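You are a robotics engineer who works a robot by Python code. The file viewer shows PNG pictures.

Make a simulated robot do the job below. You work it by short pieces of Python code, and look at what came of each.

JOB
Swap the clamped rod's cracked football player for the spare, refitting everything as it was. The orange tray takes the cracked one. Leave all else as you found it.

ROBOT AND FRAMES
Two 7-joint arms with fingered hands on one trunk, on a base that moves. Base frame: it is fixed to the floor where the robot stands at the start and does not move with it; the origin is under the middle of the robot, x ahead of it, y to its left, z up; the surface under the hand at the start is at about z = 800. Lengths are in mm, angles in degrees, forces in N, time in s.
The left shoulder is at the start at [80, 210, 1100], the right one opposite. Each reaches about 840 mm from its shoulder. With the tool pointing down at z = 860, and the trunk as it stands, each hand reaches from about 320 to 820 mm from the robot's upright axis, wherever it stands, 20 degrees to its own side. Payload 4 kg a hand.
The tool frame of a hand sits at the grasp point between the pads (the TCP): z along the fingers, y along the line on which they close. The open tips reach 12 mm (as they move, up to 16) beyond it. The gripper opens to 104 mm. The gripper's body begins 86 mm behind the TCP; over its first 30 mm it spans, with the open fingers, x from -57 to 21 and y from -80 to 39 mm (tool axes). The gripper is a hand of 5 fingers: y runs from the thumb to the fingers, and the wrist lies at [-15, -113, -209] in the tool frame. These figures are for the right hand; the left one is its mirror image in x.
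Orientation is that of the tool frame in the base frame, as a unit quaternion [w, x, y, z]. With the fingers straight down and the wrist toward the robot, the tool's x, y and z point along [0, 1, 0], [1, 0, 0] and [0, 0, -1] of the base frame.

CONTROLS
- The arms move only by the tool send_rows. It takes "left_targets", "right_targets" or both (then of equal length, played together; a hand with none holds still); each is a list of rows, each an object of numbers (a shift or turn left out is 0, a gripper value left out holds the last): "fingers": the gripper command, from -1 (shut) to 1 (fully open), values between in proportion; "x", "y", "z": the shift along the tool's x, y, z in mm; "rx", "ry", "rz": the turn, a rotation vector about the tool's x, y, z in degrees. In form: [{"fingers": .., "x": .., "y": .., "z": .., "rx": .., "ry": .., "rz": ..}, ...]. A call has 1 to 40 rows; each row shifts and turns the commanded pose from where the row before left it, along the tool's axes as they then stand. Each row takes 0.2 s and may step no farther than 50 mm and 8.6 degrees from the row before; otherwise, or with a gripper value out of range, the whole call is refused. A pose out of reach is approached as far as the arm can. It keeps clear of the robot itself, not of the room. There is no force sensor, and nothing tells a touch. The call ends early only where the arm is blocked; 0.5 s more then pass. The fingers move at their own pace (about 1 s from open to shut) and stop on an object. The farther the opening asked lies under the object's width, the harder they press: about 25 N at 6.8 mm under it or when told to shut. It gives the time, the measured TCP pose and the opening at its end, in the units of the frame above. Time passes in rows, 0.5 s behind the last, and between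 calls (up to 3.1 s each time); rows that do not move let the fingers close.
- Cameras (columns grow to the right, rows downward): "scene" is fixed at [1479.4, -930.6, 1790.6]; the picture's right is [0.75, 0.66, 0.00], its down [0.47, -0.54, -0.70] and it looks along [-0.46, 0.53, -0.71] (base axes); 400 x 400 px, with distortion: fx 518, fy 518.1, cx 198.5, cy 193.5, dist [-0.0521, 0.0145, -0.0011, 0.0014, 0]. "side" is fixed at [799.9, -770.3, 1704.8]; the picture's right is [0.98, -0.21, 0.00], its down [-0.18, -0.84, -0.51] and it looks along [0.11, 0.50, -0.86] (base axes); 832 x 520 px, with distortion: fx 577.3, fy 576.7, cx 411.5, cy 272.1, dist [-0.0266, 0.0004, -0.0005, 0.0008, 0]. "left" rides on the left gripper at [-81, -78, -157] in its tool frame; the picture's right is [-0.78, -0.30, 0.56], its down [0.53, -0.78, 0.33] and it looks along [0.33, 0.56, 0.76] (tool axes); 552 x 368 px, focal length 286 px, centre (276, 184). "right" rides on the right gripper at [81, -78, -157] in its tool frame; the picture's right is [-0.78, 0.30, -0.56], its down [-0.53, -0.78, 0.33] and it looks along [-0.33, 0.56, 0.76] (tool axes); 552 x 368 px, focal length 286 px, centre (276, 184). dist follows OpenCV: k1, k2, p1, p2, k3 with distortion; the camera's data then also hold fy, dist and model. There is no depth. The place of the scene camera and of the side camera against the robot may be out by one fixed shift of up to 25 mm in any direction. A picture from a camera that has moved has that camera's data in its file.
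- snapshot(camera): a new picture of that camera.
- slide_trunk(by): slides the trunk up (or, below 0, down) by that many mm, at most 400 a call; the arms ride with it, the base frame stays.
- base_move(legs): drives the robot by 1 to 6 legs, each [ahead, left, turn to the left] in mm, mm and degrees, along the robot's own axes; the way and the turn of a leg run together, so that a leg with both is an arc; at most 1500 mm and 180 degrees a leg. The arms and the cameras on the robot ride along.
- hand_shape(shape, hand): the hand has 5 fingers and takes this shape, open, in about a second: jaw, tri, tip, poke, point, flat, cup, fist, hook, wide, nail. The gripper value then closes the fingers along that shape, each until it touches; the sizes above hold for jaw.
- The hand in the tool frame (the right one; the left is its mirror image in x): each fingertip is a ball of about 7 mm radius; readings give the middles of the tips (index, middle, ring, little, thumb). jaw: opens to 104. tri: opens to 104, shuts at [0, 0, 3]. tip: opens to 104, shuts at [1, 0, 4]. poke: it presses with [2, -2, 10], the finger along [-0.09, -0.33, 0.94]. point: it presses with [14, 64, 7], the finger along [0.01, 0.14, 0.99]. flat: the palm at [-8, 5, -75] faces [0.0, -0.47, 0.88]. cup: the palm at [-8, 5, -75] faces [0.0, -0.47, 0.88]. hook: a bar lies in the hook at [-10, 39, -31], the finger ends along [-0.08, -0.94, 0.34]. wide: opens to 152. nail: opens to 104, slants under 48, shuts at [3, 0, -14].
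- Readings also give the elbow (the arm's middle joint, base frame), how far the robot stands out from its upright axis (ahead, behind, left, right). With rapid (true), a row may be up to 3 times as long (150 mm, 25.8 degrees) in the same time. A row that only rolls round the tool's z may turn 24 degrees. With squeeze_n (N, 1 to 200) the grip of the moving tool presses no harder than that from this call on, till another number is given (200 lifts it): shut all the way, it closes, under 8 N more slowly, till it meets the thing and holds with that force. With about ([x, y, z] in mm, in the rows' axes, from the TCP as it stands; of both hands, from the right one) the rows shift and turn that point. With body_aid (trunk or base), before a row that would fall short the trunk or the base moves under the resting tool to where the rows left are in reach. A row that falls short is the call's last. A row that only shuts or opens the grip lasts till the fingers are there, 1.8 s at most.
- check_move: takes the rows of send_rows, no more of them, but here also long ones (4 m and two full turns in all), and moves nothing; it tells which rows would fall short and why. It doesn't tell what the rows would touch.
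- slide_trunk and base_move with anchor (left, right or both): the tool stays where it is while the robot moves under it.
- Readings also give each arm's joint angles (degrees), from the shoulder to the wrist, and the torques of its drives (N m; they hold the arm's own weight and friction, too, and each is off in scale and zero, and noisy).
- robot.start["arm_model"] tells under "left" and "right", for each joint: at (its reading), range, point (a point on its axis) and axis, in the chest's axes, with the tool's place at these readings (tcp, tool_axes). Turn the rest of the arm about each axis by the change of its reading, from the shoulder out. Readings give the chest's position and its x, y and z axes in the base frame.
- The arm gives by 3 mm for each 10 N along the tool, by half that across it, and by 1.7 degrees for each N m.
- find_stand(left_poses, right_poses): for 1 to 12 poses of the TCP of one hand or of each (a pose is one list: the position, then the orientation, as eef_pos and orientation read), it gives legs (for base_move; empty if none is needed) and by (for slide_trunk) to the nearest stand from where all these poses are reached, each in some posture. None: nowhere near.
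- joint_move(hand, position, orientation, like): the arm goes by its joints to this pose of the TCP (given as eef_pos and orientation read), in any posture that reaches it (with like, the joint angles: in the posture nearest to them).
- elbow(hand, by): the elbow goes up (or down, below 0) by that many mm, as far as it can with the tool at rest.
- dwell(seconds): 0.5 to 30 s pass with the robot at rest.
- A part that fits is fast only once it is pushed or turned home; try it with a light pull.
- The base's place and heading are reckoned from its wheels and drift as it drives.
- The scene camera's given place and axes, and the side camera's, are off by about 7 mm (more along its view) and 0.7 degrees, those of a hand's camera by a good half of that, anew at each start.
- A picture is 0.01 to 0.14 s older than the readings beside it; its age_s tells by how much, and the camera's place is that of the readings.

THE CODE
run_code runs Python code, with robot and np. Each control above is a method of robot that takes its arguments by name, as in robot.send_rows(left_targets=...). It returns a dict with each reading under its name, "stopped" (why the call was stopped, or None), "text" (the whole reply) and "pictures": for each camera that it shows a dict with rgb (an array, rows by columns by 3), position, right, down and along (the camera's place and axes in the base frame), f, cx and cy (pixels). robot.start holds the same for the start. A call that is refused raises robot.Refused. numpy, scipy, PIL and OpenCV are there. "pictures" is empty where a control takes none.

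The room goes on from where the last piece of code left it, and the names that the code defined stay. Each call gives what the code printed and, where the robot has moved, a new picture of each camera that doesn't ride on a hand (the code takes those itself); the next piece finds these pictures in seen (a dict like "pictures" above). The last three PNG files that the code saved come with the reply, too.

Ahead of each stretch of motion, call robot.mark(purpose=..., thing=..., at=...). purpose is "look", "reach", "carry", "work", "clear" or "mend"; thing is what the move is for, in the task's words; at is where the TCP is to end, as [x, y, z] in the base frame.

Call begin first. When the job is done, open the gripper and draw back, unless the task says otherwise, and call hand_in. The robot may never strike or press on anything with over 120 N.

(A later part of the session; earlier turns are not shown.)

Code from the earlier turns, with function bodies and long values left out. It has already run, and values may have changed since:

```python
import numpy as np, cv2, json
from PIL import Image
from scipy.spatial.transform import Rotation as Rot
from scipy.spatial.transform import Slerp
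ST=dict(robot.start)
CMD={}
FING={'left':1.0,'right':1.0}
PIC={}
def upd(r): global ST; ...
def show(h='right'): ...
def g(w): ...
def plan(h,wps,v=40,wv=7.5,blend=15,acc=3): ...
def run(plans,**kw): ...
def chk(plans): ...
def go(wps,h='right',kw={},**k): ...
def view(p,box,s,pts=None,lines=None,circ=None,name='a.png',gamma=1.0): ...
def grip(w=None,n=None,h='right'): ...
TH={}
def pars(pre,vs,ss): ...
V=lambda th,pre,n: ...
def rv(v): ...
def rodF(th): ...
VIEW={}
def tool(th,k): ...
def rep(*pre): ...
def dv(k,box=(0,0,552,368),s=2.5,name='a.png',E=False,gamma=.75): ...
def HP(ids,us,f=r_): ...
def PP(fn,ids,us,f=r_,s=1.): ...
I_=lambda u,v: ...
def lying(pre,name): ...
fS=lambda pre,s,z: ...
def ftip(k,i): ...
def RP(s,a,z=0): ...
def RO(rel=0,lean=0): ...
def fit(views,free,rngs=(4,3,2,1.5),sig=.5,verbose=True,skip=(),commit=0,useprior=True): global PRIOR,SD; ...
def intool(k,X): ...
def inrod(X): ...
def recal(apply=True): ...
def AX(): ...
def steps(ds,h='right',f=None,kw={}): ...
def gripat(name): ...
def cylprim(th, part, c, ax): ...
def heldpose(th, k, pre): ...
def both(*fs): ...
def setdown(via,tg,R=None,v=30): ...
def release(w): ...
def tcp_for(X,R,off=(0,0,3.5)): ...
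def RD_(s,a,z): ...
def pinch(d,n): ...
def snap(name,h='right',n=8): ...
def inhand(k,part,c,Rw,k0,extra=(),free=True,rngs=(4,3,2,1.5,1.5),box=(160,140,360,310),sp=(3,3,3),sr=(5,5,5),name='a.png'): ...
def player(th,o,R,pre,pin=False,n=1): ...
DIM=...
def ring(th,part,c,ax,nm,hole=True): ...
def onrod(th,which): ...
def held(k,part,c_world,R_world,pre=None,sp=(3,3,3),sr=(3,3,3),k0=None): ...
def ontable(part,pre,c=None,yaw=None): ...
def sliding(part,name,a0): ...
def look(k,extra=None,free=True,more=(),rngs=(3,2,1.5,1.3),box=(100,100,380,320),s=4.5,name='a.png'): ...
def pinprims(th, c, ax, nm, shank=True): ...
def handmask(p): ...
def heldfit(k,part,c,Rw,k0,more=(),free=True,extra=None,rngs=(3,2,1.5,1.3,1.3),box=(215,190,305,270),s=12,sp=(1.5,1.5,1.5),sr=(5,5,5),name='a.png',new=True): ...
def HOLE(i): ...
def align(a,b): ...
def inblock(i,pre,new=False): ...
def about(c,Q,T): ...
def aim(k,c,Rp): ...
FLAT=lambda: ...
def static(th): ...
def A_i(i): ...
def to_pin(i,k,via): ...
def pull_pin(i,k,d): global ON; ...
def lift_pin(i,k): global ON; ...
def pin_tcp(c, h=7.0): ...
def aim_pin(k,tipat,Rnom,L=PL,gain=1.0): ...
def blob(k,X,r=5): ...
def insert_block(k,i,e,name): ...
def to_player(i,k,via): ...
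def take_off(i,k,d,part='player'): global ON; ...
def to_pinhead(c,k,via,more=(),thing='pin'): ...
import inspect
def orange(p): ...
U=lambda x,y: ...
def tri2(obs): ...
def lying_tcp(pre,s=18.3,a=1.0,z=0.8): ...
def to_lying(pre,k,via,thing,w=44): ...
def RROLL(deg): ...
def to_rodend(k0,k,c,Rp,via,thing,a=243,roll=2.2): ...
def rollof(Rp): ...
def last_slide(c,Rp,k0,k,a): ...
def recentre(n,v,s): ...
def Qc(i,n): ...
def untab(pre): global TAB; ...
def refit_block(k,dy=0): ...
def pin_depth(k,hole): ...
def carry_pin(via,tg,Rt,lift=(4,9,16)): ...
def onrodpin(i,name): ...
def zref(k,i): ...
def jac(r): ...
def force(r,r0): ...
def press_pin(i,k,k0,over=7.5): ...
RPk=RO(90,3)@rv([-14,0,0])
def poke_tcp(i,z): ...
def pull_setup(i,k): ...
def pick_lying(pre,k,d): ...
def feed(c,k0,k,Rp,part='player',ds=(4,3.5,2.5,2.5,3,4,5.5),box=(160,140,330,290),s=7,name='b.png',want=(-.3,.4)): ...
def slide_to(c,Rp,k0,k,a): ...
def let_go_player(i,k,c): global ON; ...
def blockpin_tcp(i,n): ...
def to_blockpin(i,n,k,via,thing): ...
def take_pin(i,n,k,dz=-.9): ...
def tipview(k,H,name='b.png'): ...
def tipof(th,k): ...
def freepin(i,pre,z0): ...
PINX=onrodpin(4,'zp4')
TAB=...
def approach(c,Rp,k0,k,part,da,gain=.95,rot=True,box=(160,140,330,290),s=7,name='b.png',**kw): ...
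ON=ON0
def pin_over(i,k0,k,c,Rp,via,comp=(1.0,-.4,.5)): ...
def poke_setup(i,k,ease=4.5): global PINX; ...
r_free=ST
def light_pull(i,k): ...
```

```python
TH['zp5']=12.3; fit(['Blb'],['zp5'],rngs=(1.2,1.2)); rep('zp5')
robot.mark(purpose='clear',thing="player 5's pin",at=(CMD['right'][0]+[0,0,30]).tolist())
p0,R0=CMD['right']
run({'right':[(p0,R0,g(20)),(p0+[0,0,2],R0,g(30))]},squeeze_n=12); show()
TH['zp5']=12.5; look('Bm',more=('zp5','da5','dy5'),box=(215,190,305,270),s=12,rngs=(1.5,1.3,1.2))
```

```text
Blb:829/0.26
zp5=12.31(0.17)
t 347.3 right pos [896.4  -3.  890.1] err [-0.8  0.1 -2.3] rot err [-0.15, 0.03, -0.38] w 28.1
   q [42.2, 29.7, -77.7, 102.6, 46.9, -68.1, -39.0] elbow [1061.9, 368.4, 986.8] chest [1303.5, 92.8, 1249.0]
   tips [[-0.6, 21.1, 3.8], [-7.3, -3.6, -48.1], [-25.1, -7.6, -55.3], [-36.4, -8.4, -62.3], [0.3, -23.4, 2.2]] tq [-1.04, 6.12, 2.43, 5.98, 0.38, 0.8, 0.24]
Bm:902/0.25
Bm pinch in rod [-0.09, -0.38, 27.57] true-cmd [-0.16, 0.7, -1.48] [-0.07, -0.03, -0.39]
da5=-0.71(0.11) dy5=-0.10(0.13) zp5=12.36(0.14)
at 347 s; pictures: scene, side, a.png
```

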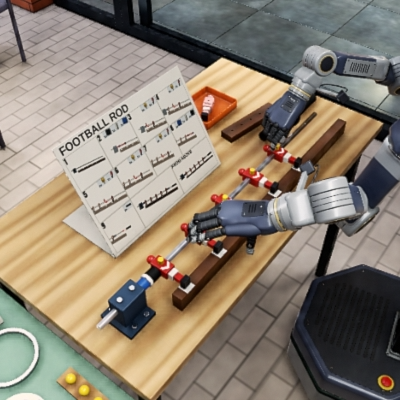

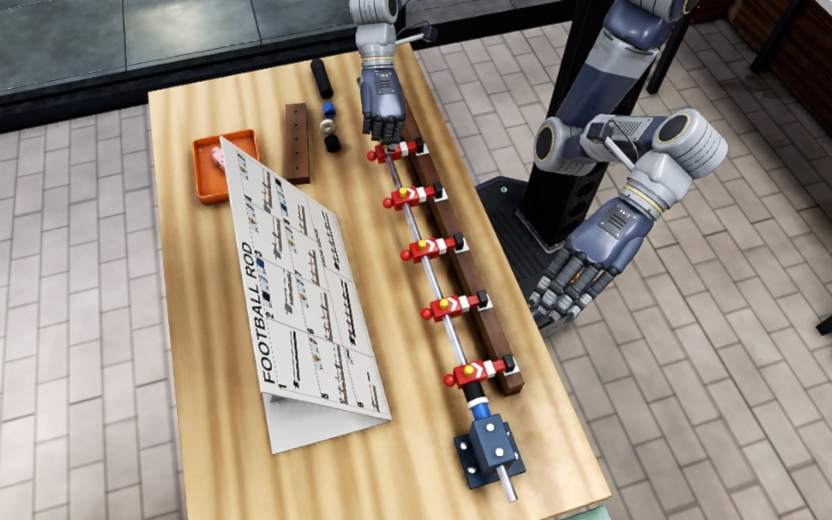

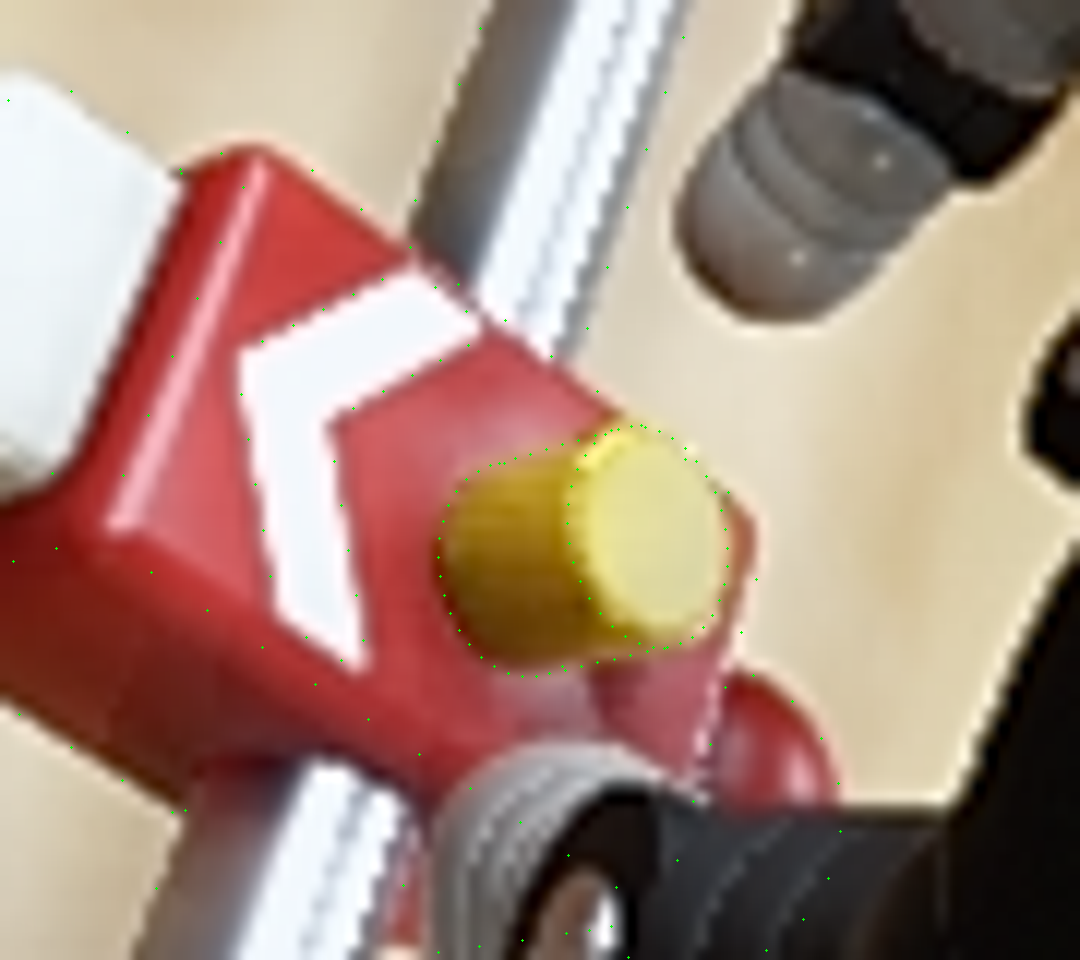

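```python
TAB=[f for f in TAB if f is not PINX]; ON=ON+['pin5']
for n in('Tk','Tw','Tb','Tg'): print(n,np.round(V(TH,n,4),2))
for k in PIC:
    if k[0] in 'gbwk' and 'h_%s_0'%k in TH:
        cc,RR=heldpose(TH,k,'h_%s_'%k); t,R=tool(TH,k)
        print(k,np.round(V(TH,'h_%s_'%k,3),1),'axis in tool',np.round(R.T@RR[:,1],3),'rod',np.round(inrod(cc),1),'tips',PIC[k]['tips'][0],PIC[k]['tips'][4])
print({p:np.round(DIM[p](TH),2).tolist() for p in DIM},{k:round(TH[k],2) for k in TH if k.startswith(('i_','c_')) or k in('k0','w0','b0','g0')})
print(np.round(RO(0,10),3))
```

```text
Tk [802.8  76.    3.1  -0.6]
Tw [802.3 137.3   0.4  -0.3]
Tb [813.9 180.1   0.7  -0.5]
Tg [818.7 237.8   3.   -0.2]
{'grip': [106.53, 14.73], 'blue': [21.22, 12.71], 'white': [8.43, 15.4], 'black': [28.31, 14.67]} {'k0': np.float64(14.85), 'g0': np.float64(149.27), 'c_blue': np.float64(0.07), 'c_white': np.float64(0.07), 'c_black': np.float64(1.92), 'c_grip': np.float64(1.16), 'i_blue': np.float64(7.25), 'i_white': np.float64(8.0), 'i_black': np.float64(8.01), 'i_grip': np.float64(8.32), 'w0': np.float64(43.21), 'b0': np.float64(52.18)}
[[ 0.  -1.  -0. ]
 [-1.  -0.   0.2]
 [-0.2  0.  -1. ]]
at 347 s; pictures: none, as the robot has not moved
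```

```python
for k in PIC:
    if k[0] in 'gbwk' and 'tips' in PIC[k] and k in VIEW:
        t,R=tool(TH,k); print(k,np.round(inrod(t+R@[0,0,3.5]),1),np.round(PIC[k]['tips'][0],0),np.round(PIC[k]['tips'][4],0),end=' | ')
ims=[view(PIC[k],(150,140,350,300),3.4,name=None,gamma=.6) for k in('k3','k4','w7','b5')]
Image.fromarray(np.vstack([np.hstack(ims[:2]),np.hstack(ims[2:])])).save('a.png')
```

```text
w1 [-530.   316.3  215.5] [ 0. 42.  3.] [  0. -43.   3.] | w2 [ 98.8 533.1 216.1] [ 0. 42.  3.] [  0. -43.   3.] | w3 [-42.  185.4 215.4] [ 0. 42.  3.] [  0. -43.   3.] | g1 [ -0.6 196.7  56.5] [ 8. 37.  4.] [  0. -36.   4.] | g2 [ -0.5 199.   -0. ] [ 9. 29.  4.] [  0. -31.   3.] | g3 [ -0.1 199.1   0.4] [ 8. 18.  4.] [  1. -20.   3.] | g4 [ -0.1 218.8  -0.1] [ 8. 19.  4.] [  1. -20.   3.] | g5 [ -1.2 287.7   0.3] [ 8. 19.  4.] [  1. -20.   3.] | g8 [-74.9 291.2 -44.4] [ 8. 26.  4.] [ -0. -28.   3.] | b1 [ 0.9 63.1 51.6] [ 0. 58.  2.] [ -0. -59.   2.] | b2 [-1.7 64.   2.1] [-0. 29.  4.] [  0. -32.   3.] | b3 [ 0.5 64.1 -0.1] [ 0. 17.  4.] [  1. -17.   3.] | b4 [ -0.2 240.8   0.8] [ 1. 18.  5.] [ -0. -16.   3.] | b7 [-79.5 197.  -46.4] [ 1. 25.  4.] [  1. -25.   3.] | w4 [ 0.1 47.2  1.3] [-0. 29.  4.] [  0. -30.   3.] | w5 [ 0.6 48.2 -0.1] [ 1. 20.  4.] [  0. -20.   3.] | w6 [  1.5 207.9  -0.8] [ 1. 20.  4.] [  0. -20.   3.] | w7 [ -0.4 237.5  -0.4] [ 1. 20.  4.] [  0. -20.   3.] | w8 [-83.9 148.6 -43.7] [ 2. 20.  4.] [  1. -20.   4.] | w10 [-84.7 147.2 -42.5] [-0. 28.  4.] [ -0. -29.   2.] | k1 [ 0.  30.8 -0.7] [ 0. 30.  4.] [  0. -30.   3.] | k2 [ 0.5 31.2  0.5] [ 0. 18.  4.] [  0. -20.   3.] | k3 [  0.9 246.4   1.5] [-0. 18.  5.] [  0. -20.   3.] | k6 [-88.1  96.8 -44.6] [ 0. 27.  4.] [ -0. -29.   3.] |
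at 347 s; pictures: a.png
```

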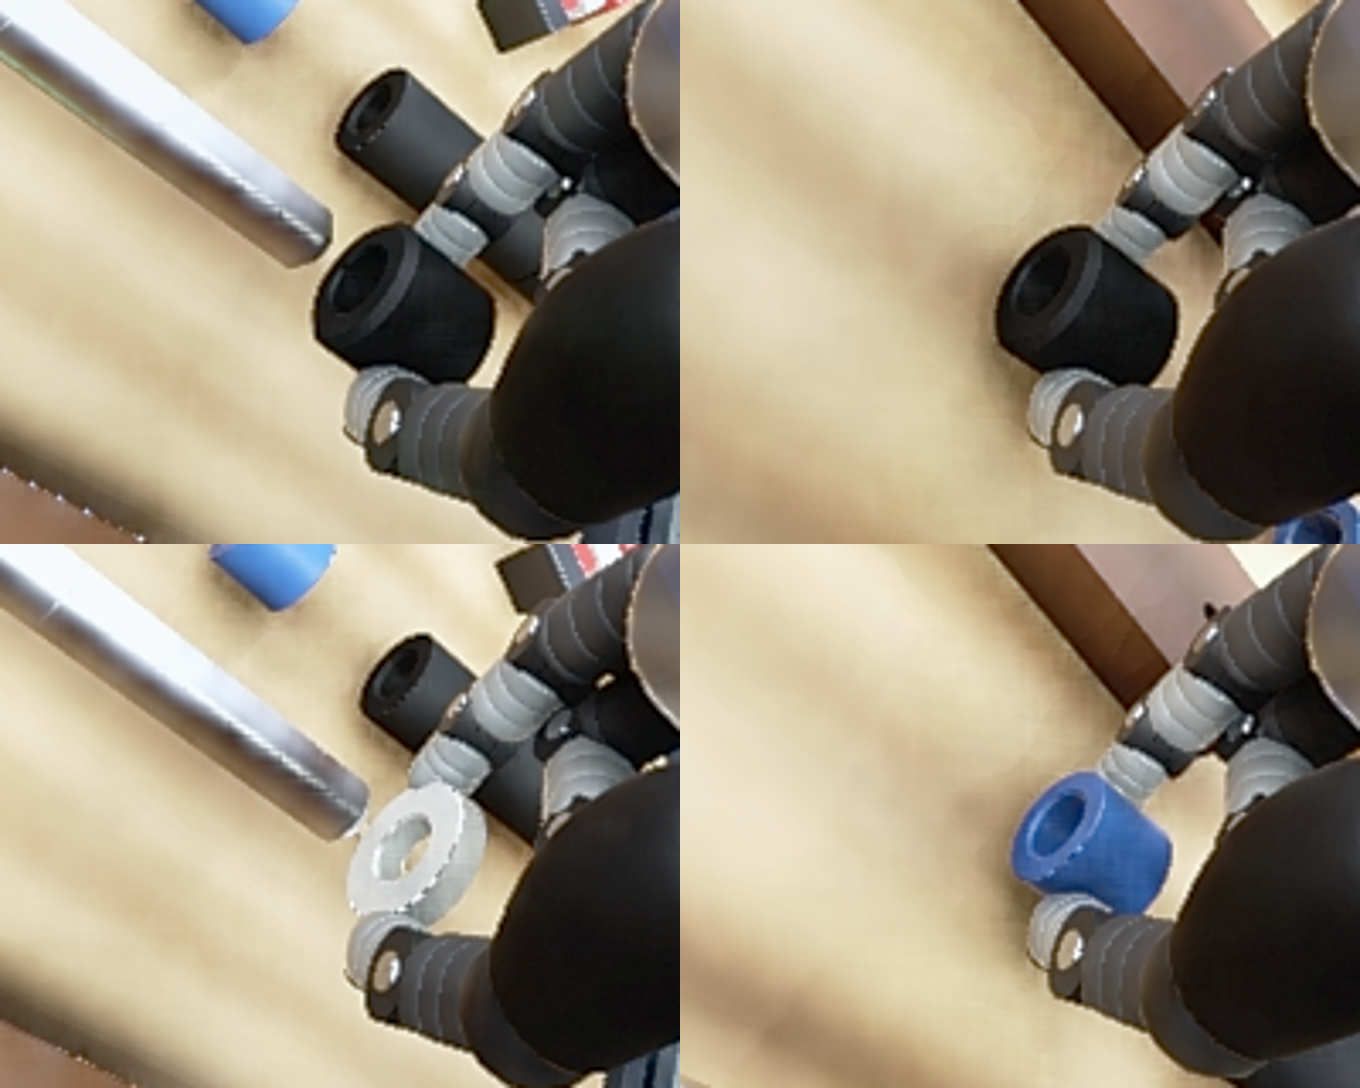

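```python
def refheld(k,part,a_face,name=None):
    v=VIEW[k]; old=v['extra']; w0=list(v['which']); v['which']=[x for x in w0 if x!=part]
    v['extra']=held(k,part,RP(0,a_face,0),rodF(TH)[1],sp=(1.5,1.5,1.5),sr=(3,3,3)); PIC[k]['tight']=True; PIC[k].pop('mask',None)
    fit([k],['h_%s_*'%k],rngs=(3,2,1.5,1.3,1.3),verbose=False); cc,RR=heldpose(TH,k,'h_%s_'%k)
    print(k,part,np.round(inrod(cc),2).tolist(),'axis',np.round(np.degrees(rodF(TH)[1].T@RR[:,1])[[0,2]],1),'in tool',np.round(V(TH,'h_%s_'%k,3),1),'sd',[round(SD['h_%s_%d'%(k,i)],2) for i in range(6)])
    if name: dv(k,(200,170,320,280),8,E=True,gamma=.55,name=name)
refheld('k2','black',14.9,'a.png'); refheld('w5','white',43.2); refheld('w6','white',203,'b.png'); refheld('b3','blue',52.2,'c.png'); refheld('g3','grip',149.3); refheld('g4','grip',169)
GOFF={'black':15.,'white':4.3,'blue':10.8}
def ring_tcp(part,pre):
    x=V(TH,pre,4); Q=rv([0,0,x[2]]); R=rv([0,0,x[2]-TH['ryaw']])@RO(0,10)
    X=np.array([x[0],x[1],TH['tab']+DIM[part](TH)[1]+x[3]])+Q@[0,GOFF[part],0]
    return tcp_for(X,R,(.3,-.7,3.5)),R
tg,R=ring_tcp('black','Tk'); p0,R0=CMD['right']
Rm=Slerp([0,1],Rot.from_matrix([R0,R]))(.12).as_matrix()
via=[(p0+[0,0,16],R0,40),(p0+[-12,12,30],Rm,44)]
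r=chk({'right':plan('right',via+[(tg+[0,0,50],R),(tg,R),(tg+[0,0,60],R),(RP(0,250,5),RO(0,10)),(RP(0,30,5),RO(0,10))],v=45,wv=8.3)})
```

```text
k2 black [0.68, 14.6, 0.09] axis [1.2 0.1] in tool [16.4 -0.2  1. ] sd [np.float64(0.64), np.float64(0.66), np.float64(1.11), np.float64(0.89), np.float64(3.0), np.float64(0.91)]
w5 white [-0.09, 42.62, 0.88] axis [-2.3 -0.3] in tool [5.3 0.7 1.6] sd [np.float64(0.66), np.float64(0.55), np.float64(0.97), np.float64(1.36), np.float64(3.0), np.float64(1.07)]
w6 white [0.4, 203.12, -0.0] axis [0.2 0.3] in tool [4.6 1.1 1.9] sd [np.float64(0.47), np.float64(0.49), np.float64(0.85), np.float64(0.93), np.float64(3.0), np.float64(0.78)]
b3 blue [0.0, 52.02, 0.04] axis [0.1 0.1] in tool [11.9  0.5  1.3] sd [np.float64(0.69), np.float64(0.61), np.float64(1.1), np.float64(2.14), np.float64(3.0), np.float64(1.67)]
g3 grip [-0.15, 149.21, 0.06] axis [0.2 0.2] in tool [49.9  0.4  3.9] sd [np.float64(0.15), np.float64(0.31), np.float64(0.59), np.float64(0.59), np.float64(3.0), np.float64(0.38)]
g4 grip [-0.4, 168.86, -0.33] axis [0.5 0.6] in tool [49.9  0.8  3.8] sd [np.float64(0.15), np.float64(0.31), np.float64(0.57), np.float64(0.52), np.float64(3.0), np.float64(0.35)]
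check: every row is in reach
right fingertips at the last pose, as now bent (base frame): [[873.0, 28.0, 859.0], [899.0, 27.0, 912.0], [902.0, 43.0, 923.0], [903.0, 52.0, 930.0], [918.0, 29.0, 860.0]]
at 347 s; pictures: scene, side, a.png, b.png, c.png
```

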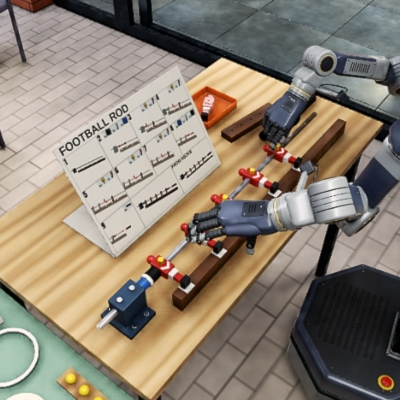

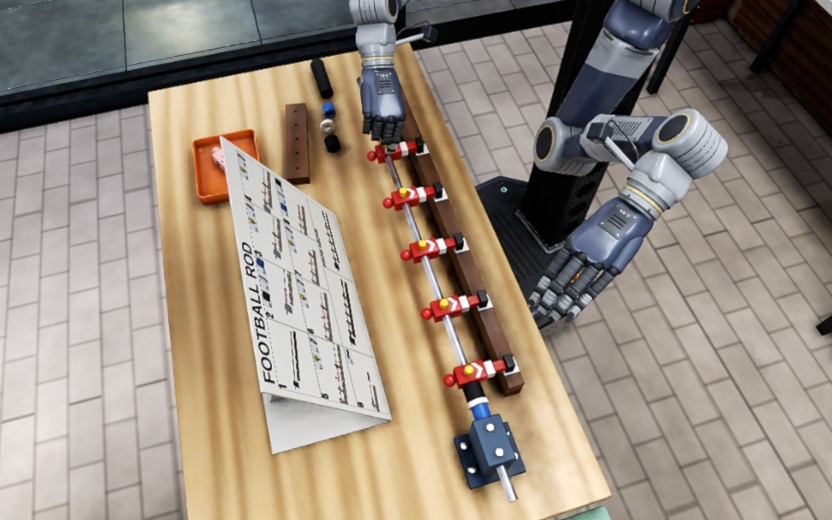

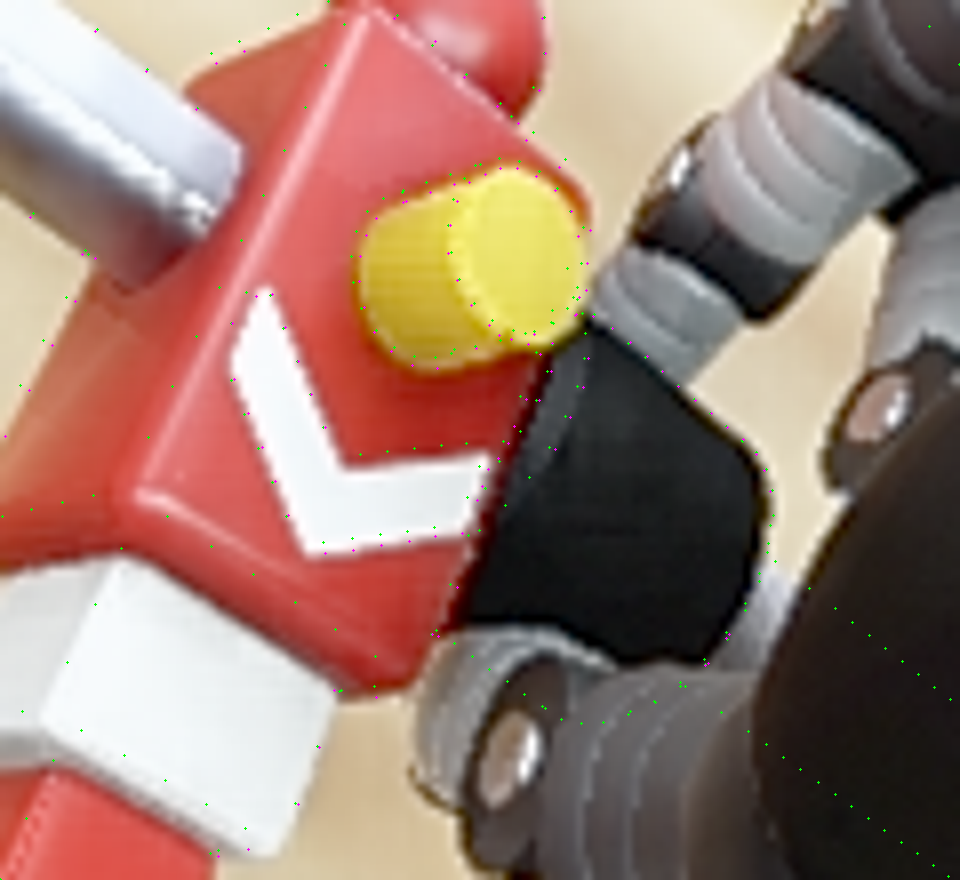

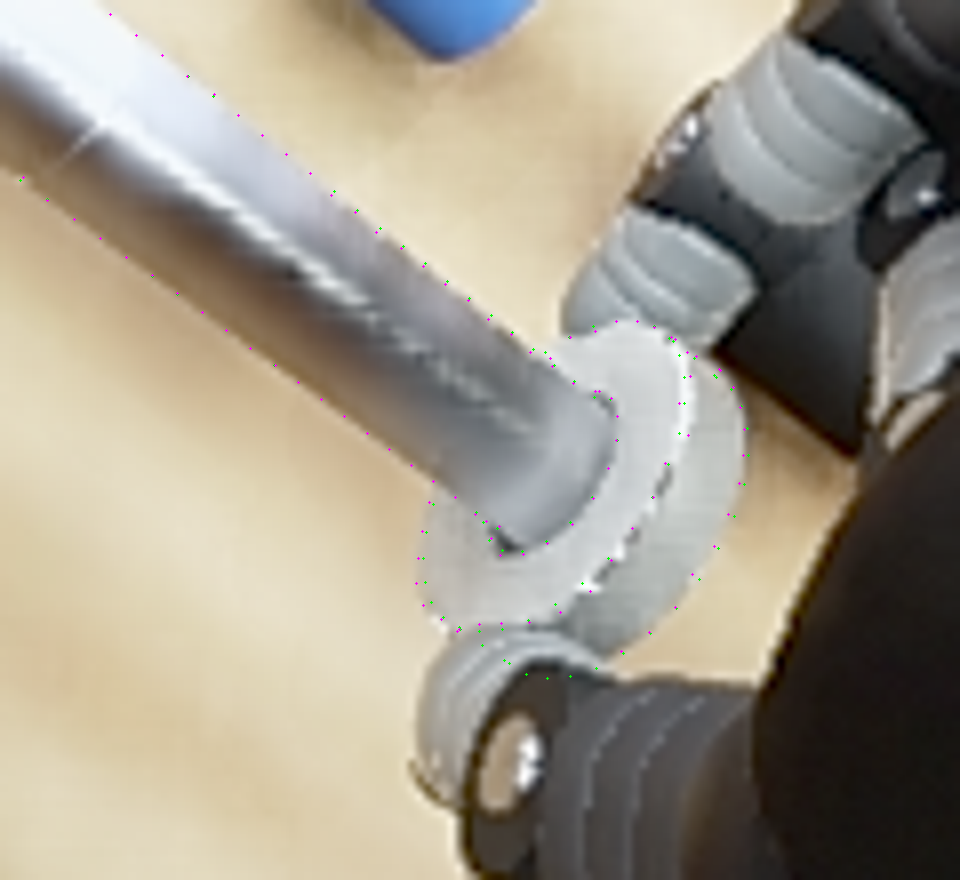

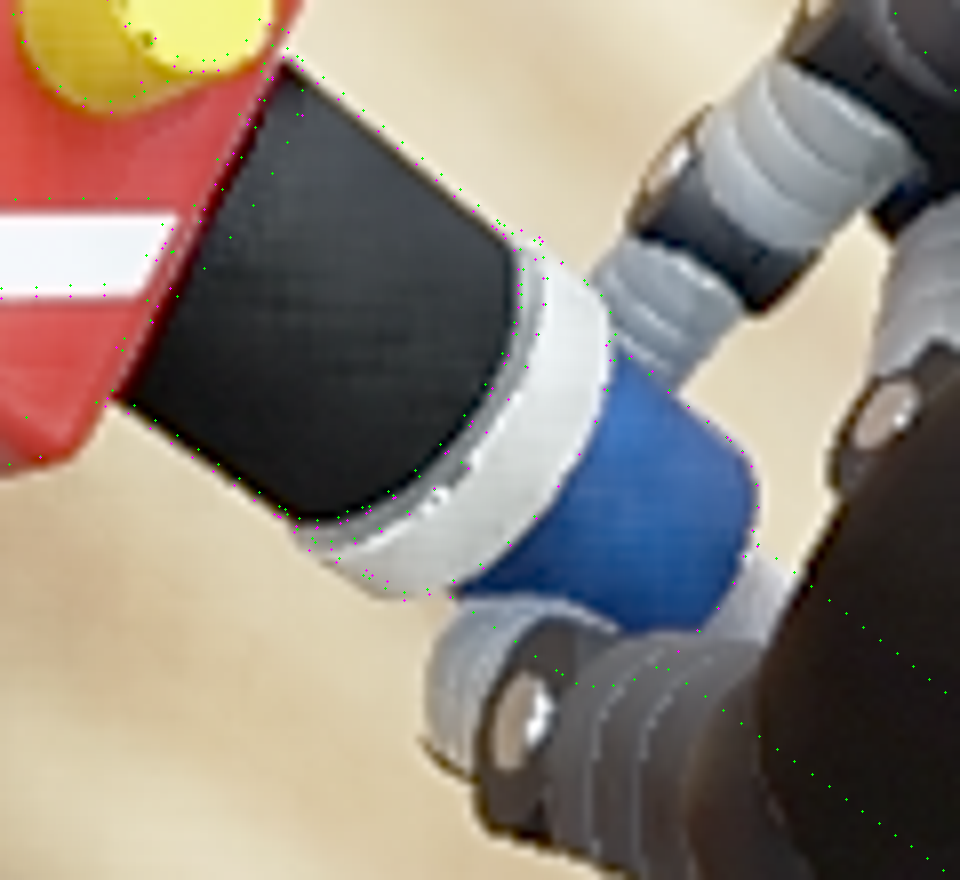

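```python
def to_ring(part,pre,k,via,thing,w=46):
    x=V(TH,pre,4); pars(pre,list(x),[2,2,2,.25])
    tg,R=ring_tcp(part,pre)
    robot.mark(purpose='reach',thing=thing,at=tg.tolist())
    go(via+[(tg+[0,0,52],R,w),(tg+[0,0,24],R,w)],v=40,wv=8.3)
    look(k+'a',more=(pre+'*',),name='b.png',box=(170,150,340,300),s=6)
    tg,R=ring_tcp(part,pre); d=tg-tool(TH,k+'a')[0]; print(d)
    if np.linalg.norm(d[:2])>6: return None
    go([(CMD['right'][0]+d*[.8,.8,1],R)],v=12)
    look(k+'b',more=(pre+'*',),box=(170,150,340,300),s=6)
    tg,R=ring_tcp(part,pre); return tg-tool(TH,k+'b')[0]
d=to_ring('black','Tk','C',via,'black bumper'); print(d)
```

```text
t 350.6 right pos [801.8  89.2 839. ] err [ 0.5 -1.5 -2.7] rot err [0.13, 0.17, -0.37] w 45.6
   q [23.9, 22.8, -63.6, 91.9, -13.9, -84.7, 47.4] elbow [1077.7, 316.4, 969.6] chest [1303.4, 92.7, 1248.9]
   tips [[-0.2, 29.9, 3.9], [-7.3, -3.6, -48.1], [-25.1, -7.6, -55.3], [-36.4, -8.4, -62.3], [-0.1, -30.5, 2.8]] tq [0.17, 6.68, 1.0, 5.94, -0.82, 0.42, 0.21]
Ca:339/0.15
Ca pinch in rod [-92.52, 96.44, -24.04] true-cmd [-0.01, 0.21, -2.43] [0.14, 0.24, -0.32]
Tk0=802.71(0.16) Tk1=76.33(0.16) Tk2=2.32(0.43) Tk3=-0.78(0.22)
[  0.2   0.1 -21.7]
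t 352.3 right pos [800.8  90.5 817.8] err [-0.6 -0.2 -2.2] rot err [-0.02, 0.04, 0.04] w 45.6
   q [24.1, 21.3, -63.9, 88.8, -15.4, -81.3, 48.7] elbow [1081.8, 317.3, 967.9] chest [1303.4, 92.7, 1248.9]
   tips [[-0.2, 29.9, 3.9], [-7.3, -3.6, -48.1], [-25.1, -7.6, -55.3], [-36.4, -8.4, -62.3], [-0.1, -30.5, 2.8]] tq [-0.62, 7.48, 1.48, 6.04, -0.66, 0.39, 0.17]
Cb:302/0.17
Cb pinch in rod [-93.4, 96.76, -44.72] true-cmd [-1.04, 0.45, -1.37] [0.13, 0.23, 0.05]
Tk0=802.81(0.17) Tk1=76.23(0.17) Tk2=2.65(0.41) Tk3=-0.68(0.21)
[ 1.1 -0.3 -1. ]
at 352 s; pictures: scene, side, b.png, a.png
```

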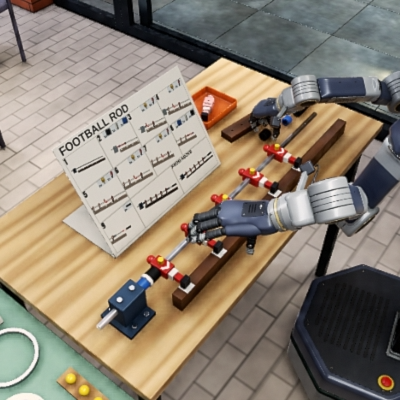

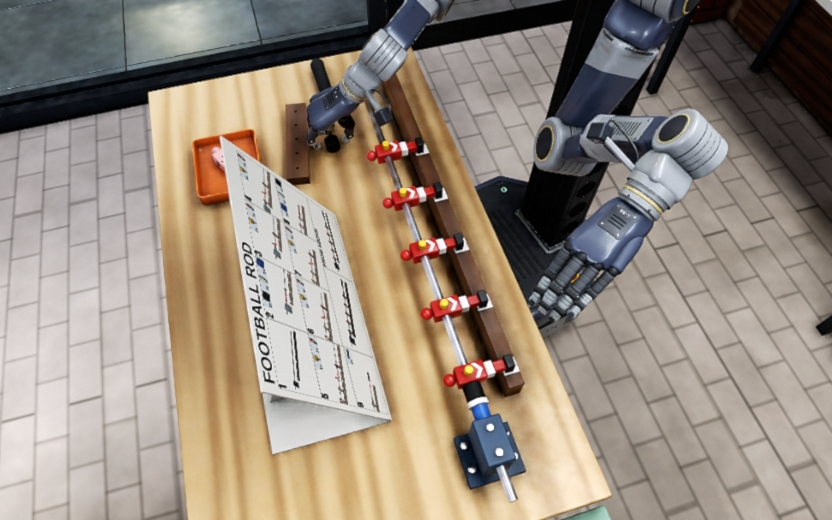

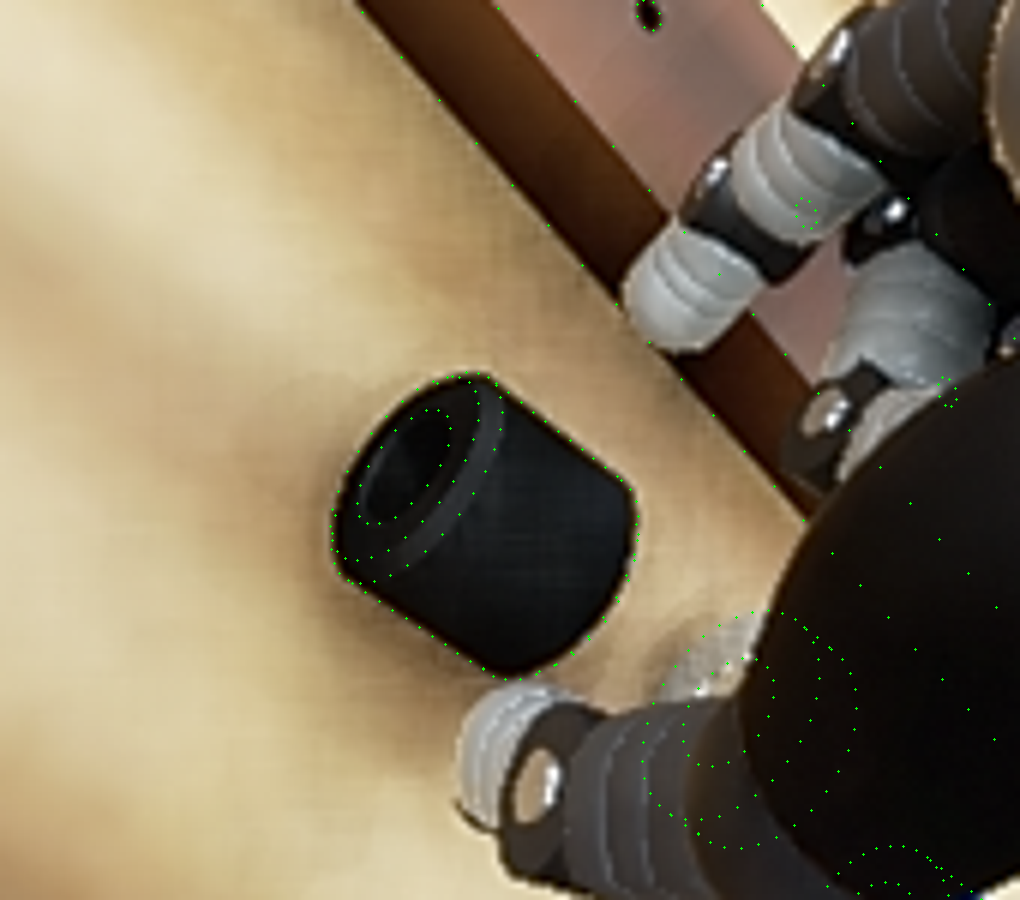

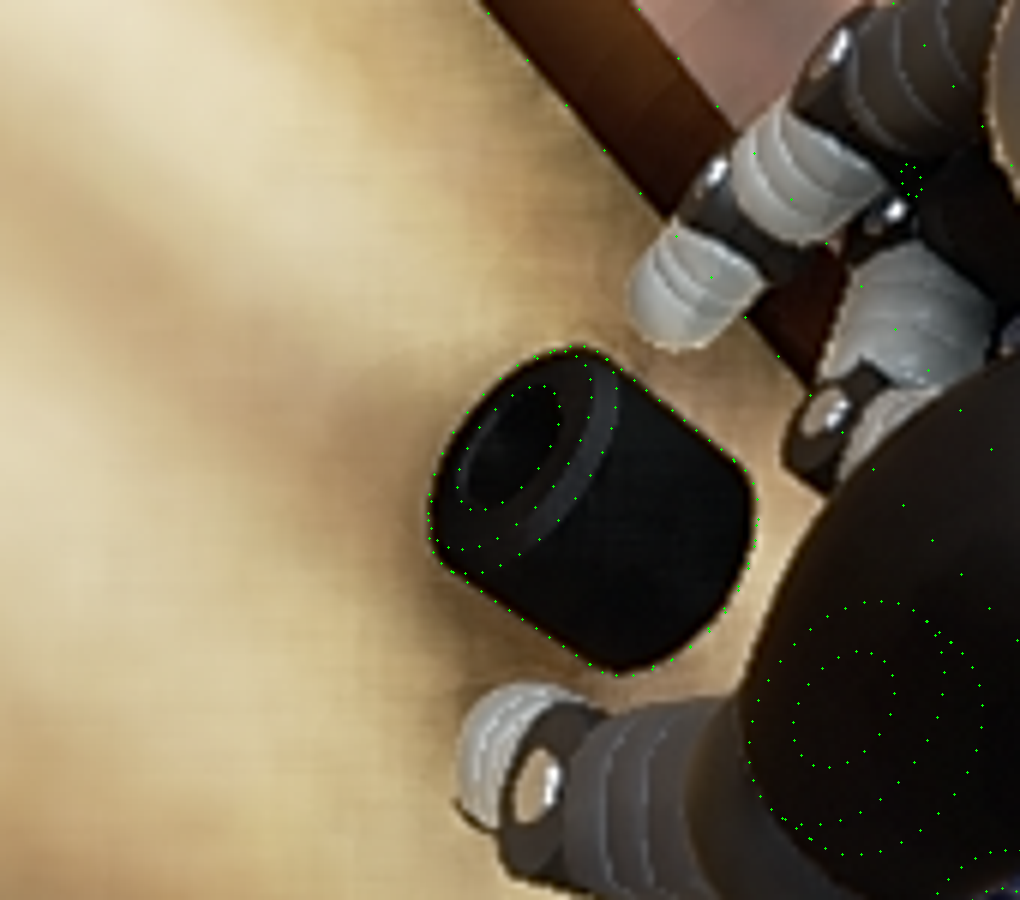

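```python
RBOX=dict(box=(195,165,325,285),s=8)
def pick_ring(part,pre,k,d,n=12):
    pinch(d,n); untab('T'+part); x=V(TH,pre,4)
    c=np.array([x[0],x[1],TH['tab']+DIM[part](TH)[1]+x[3]])
    return heldfit(k,part,c,rv([0,0,x[2]]),None,free=False,sp=(1.2,1.2,.5),sr=(2,2,2),**RBOX)
c,Rp=pick_ring('black','Tk','Cc',np.array([.8,0,-.9])); print(c)
```

```text
t 354.0 right pos [801.5  91.8 817.1] err [-0.7  1.1 -2. ] rot err [-0.02, 0.03, 0.12] w 25.6
   q [24.2, 21.1, -64.0, 88.9, -15.6, -81.3, 48.8] elbow [1088.1, 318.5, 966.9] chest [1303.4, 92.7, 1248.9]
   tips [[1.2, 19.1, 4.0], [-8.0, -3.2, -51.9], [-25.1, -6.9, -60.1], [-35.9, -7.7, -65.8], [0.4, -19.0, 3.1]] tq [-0.19, 6.56, 1.22, 6.09, -0.75, 0.37, 0.25]
removed 1
Cc:279/0.13
h_Cc_0=15.25(0.20) h_Cc_1=-0.73(0.24) h_Cc_2=0.33(0.41) h_Cc_3=-0.27(0.55) h_Cc_4=0.00(2.00) h_Cc_5=0.38(0.61)
part in rod [-91.3, 80.95, -45.07] rot [-0.2  0.2  1.4] true-cmd [-0.67, 0.23, -1.26]
[802.9  76.  814.8]
at 354 s; pictures: scene, side, a.png
```

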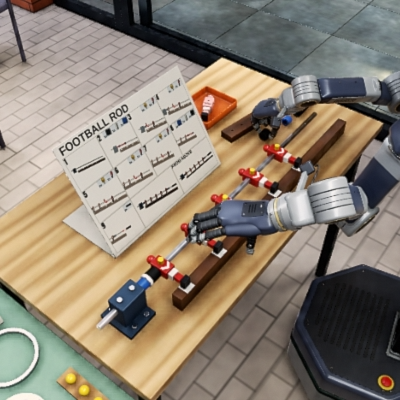

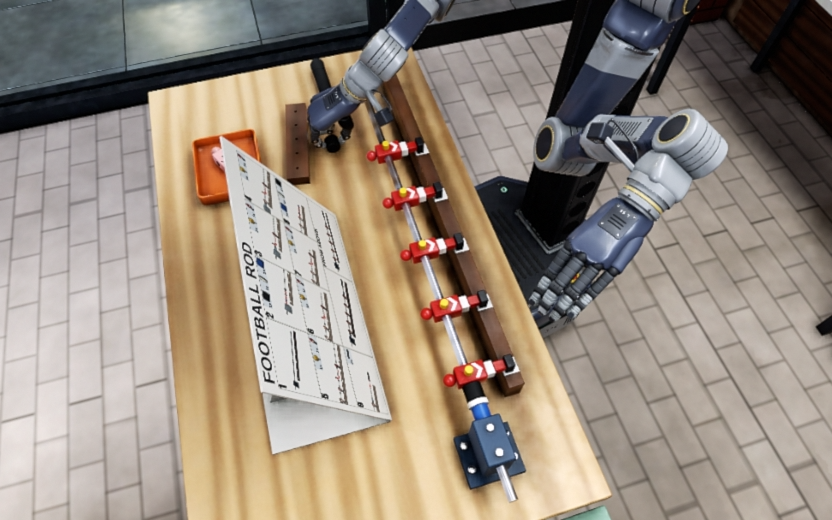

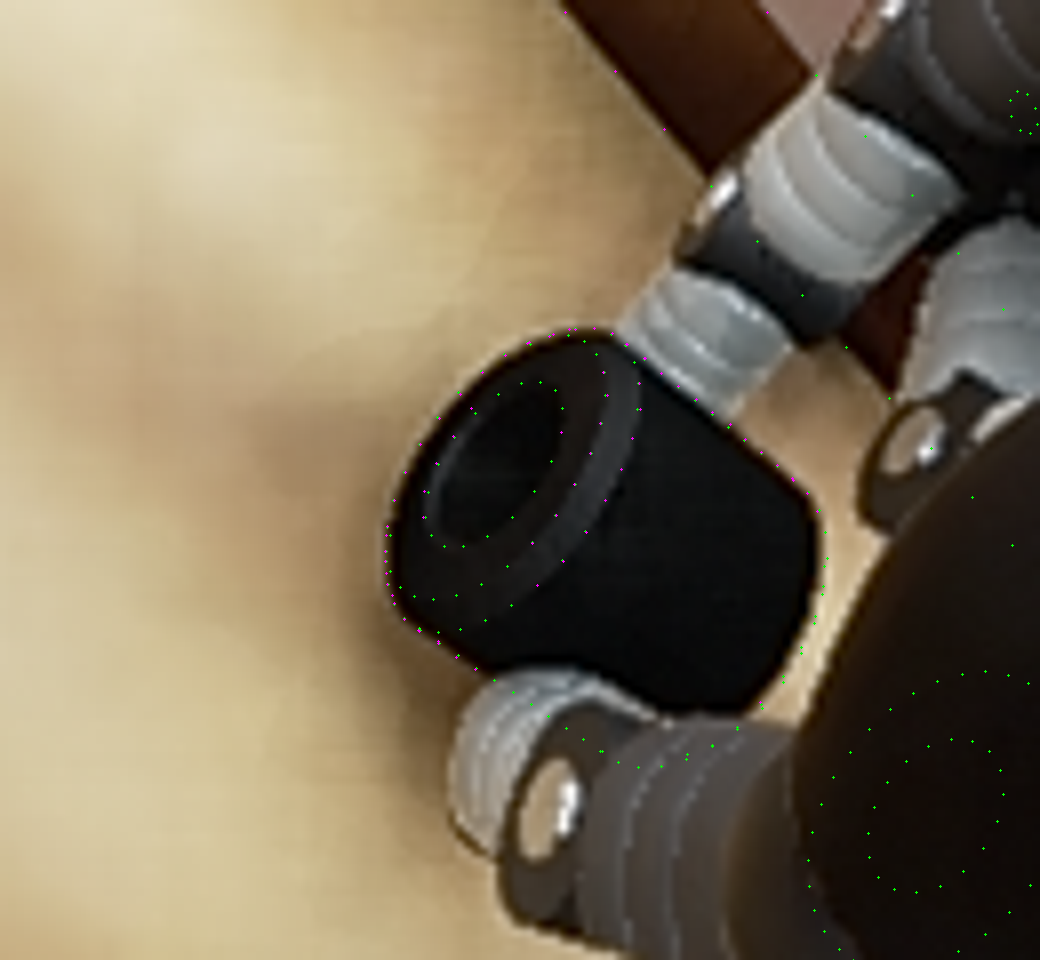

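```python
def ring_to_end(part,k0,k,c,Rp,via,thing,a=227,comp=(.6,0,1.0)):
    tg,Rt=aim(k0,RP(0,a,0),rodF(TH)[1]); tg=tg+RD_(*comp)
    robot.mark(purpose='carry',thing=thing,at=tg.tolist())
    go(via+[(tg+RD_(-26,12,24),Rt),(tg+RD_(-3,10,4),Rt),(tg,Rt)],v=32)
    c,Rp=heldfit(k,part,c,Rp,k0,sp=(.6,.6,.6),sr=(3,3,3),**RBOX); print('axis',np.round(np.degrees(rodF(TH)[1].T@Rp[:,1])[[0,2]],1)); return c,Rp
p0,R0=CMD['right']
c,Rp=ring_to_end('black','Cc','Cd',c,Rp,[(p0+[0,0,14],R0),(p0+[4,14,55],R0)],'black bumper')
```

```text
t 356.4 right pos [890.6 238.4 862.4] err [ 1.1 -1.2 -1.5] rot err [0.07, 0.05, -0.17] w 25.1
   q [53.4, -24.4, -45.3, 121.8, -24.9, -65.7, -5.4] elbow [1293.9, 204.3, 981.1] chest [1304.6, 93.6, 1250.4]
   tips [[0.8, 18.0, 3.6], [-7.7, -1.7, -58.7], [-25.5, -4.5, -66.5], [-36.4, -5.2, -70.6], [0.4, -19.0, 3.1]] tq [-0.42, -0.75, -1.87, 6.82, -0.18, 0.88, 0.32]
Cd:494/0.12
h_Cd_0=15.44(0.20) h_Cd_1=-0.82(0.23) h_Cd_2=0.62(0.41) h_Cd_3=-0.43(0.51) h_Cd_4=0.00(3.00) h_Cd_5=0.57(0.59)
part in rod [1.74, 225.43, -0.31] rot [-0.3  0.1  0.5] true-cmd [1.09, -1.44, -0.96]
axis [-0.5 -0.3]
at 356 s; pictures: scene, side, a.png
```

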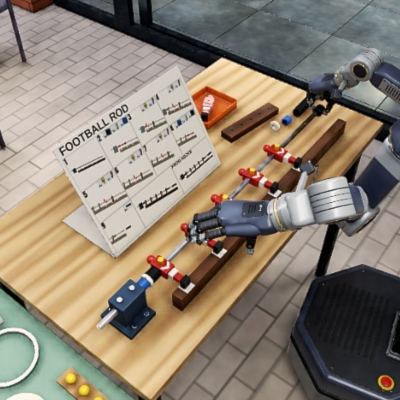

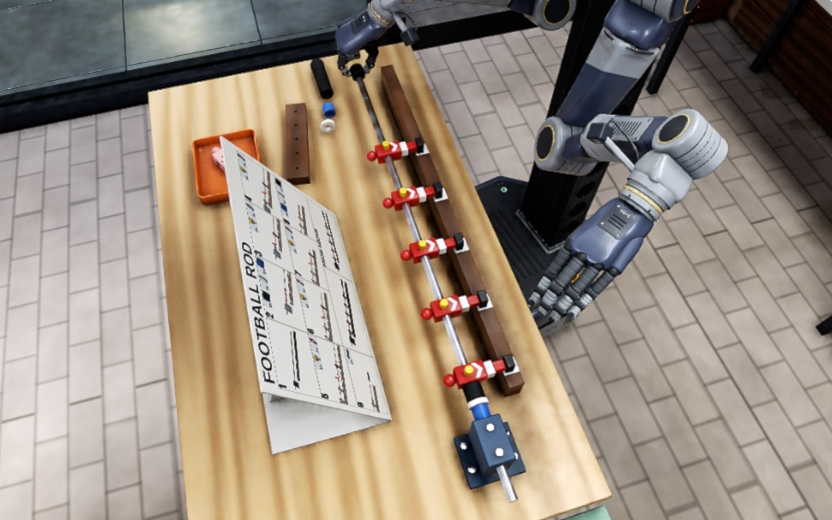

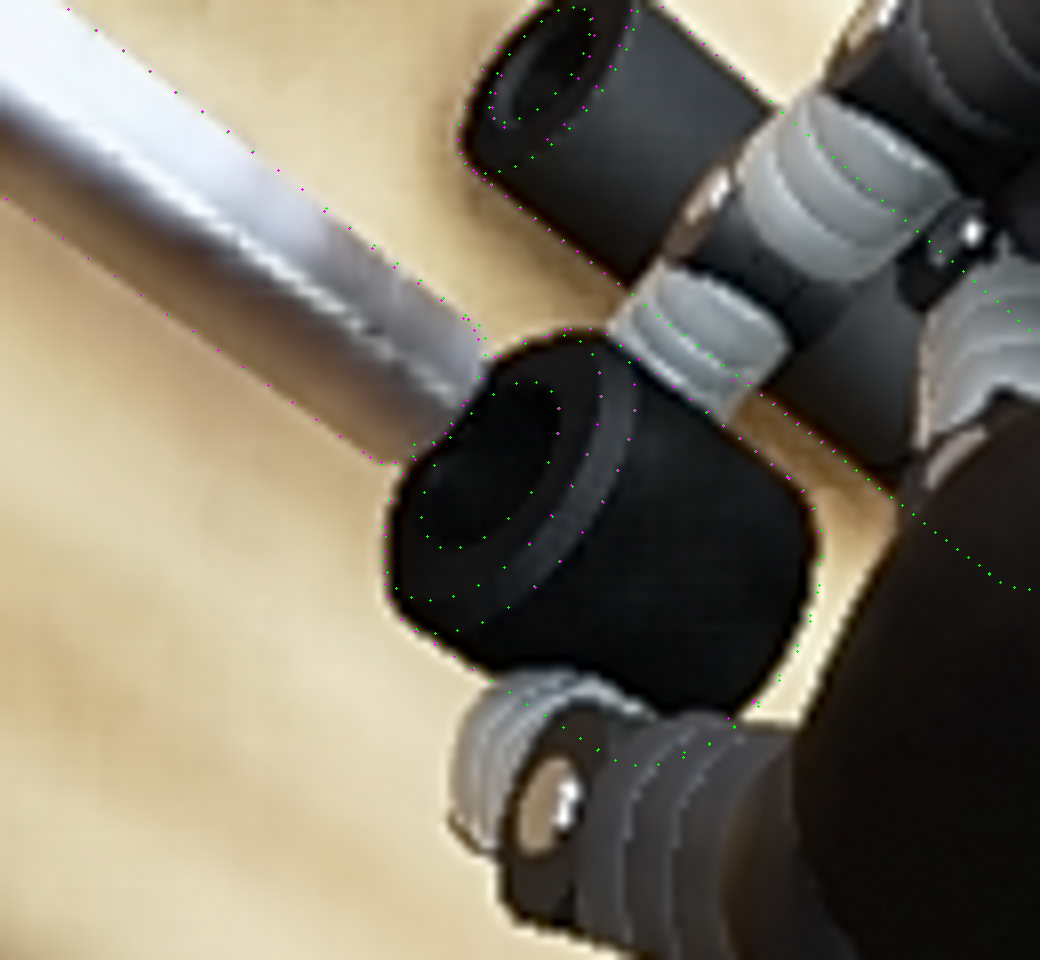

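```python
robot.mark(purpose='work',thing='black bumper: slide it onto the rod',at=(CMD['right'][0]+AX()*-211).tolist())
r=upd(robot.elbow(hand='right',by=130)); show()
c,Rp=heldfit('Ce','black',c,Rp,'Cd',sp=(.6,.6,.6),sr=(3,3,3),**RBOX)
```

```text
t 358.0 right pos [890.1 238.  862.3] err [ 0.6 -1.6 -1.6] rot err [0.07, 0.05, -0.17] w 25.1
   q [95.8, -59.3, -53.5, 122.0, -22.5, -47.4, -53.1] elbow [1228.6, 23.3, 1106.7] chest [1303.9, 93.0, 1248.7]
   tips [[0.8, 18.0, 3.6], [-7.7, -1.7, -58.7], [-25.5, -4.5, -66.5], [-36.4, -5.2, -70.6], [0.4, -19.0, 3.1]] tq [-0.82, -6.67, -3.49, 5.14, 0.48, 0.81, 0.22]
Ce:495/0.12
h_Ce_0=15.48(0.20) h_Ce_1=-0.90(0.23) h_Ce_2=0.75(0.41) h_Ce_3=-0.16(0.52) h_Ce_4=0.00(3.00) h_Ce_5=0.08(0.60)
part in rod [1.3, 224.9, -0.52] rot [-0.5  0.1  0.5] true-cmd [0.58, -1.95, -1.03]
at 358 s; pictures: scene, side, a.png
```

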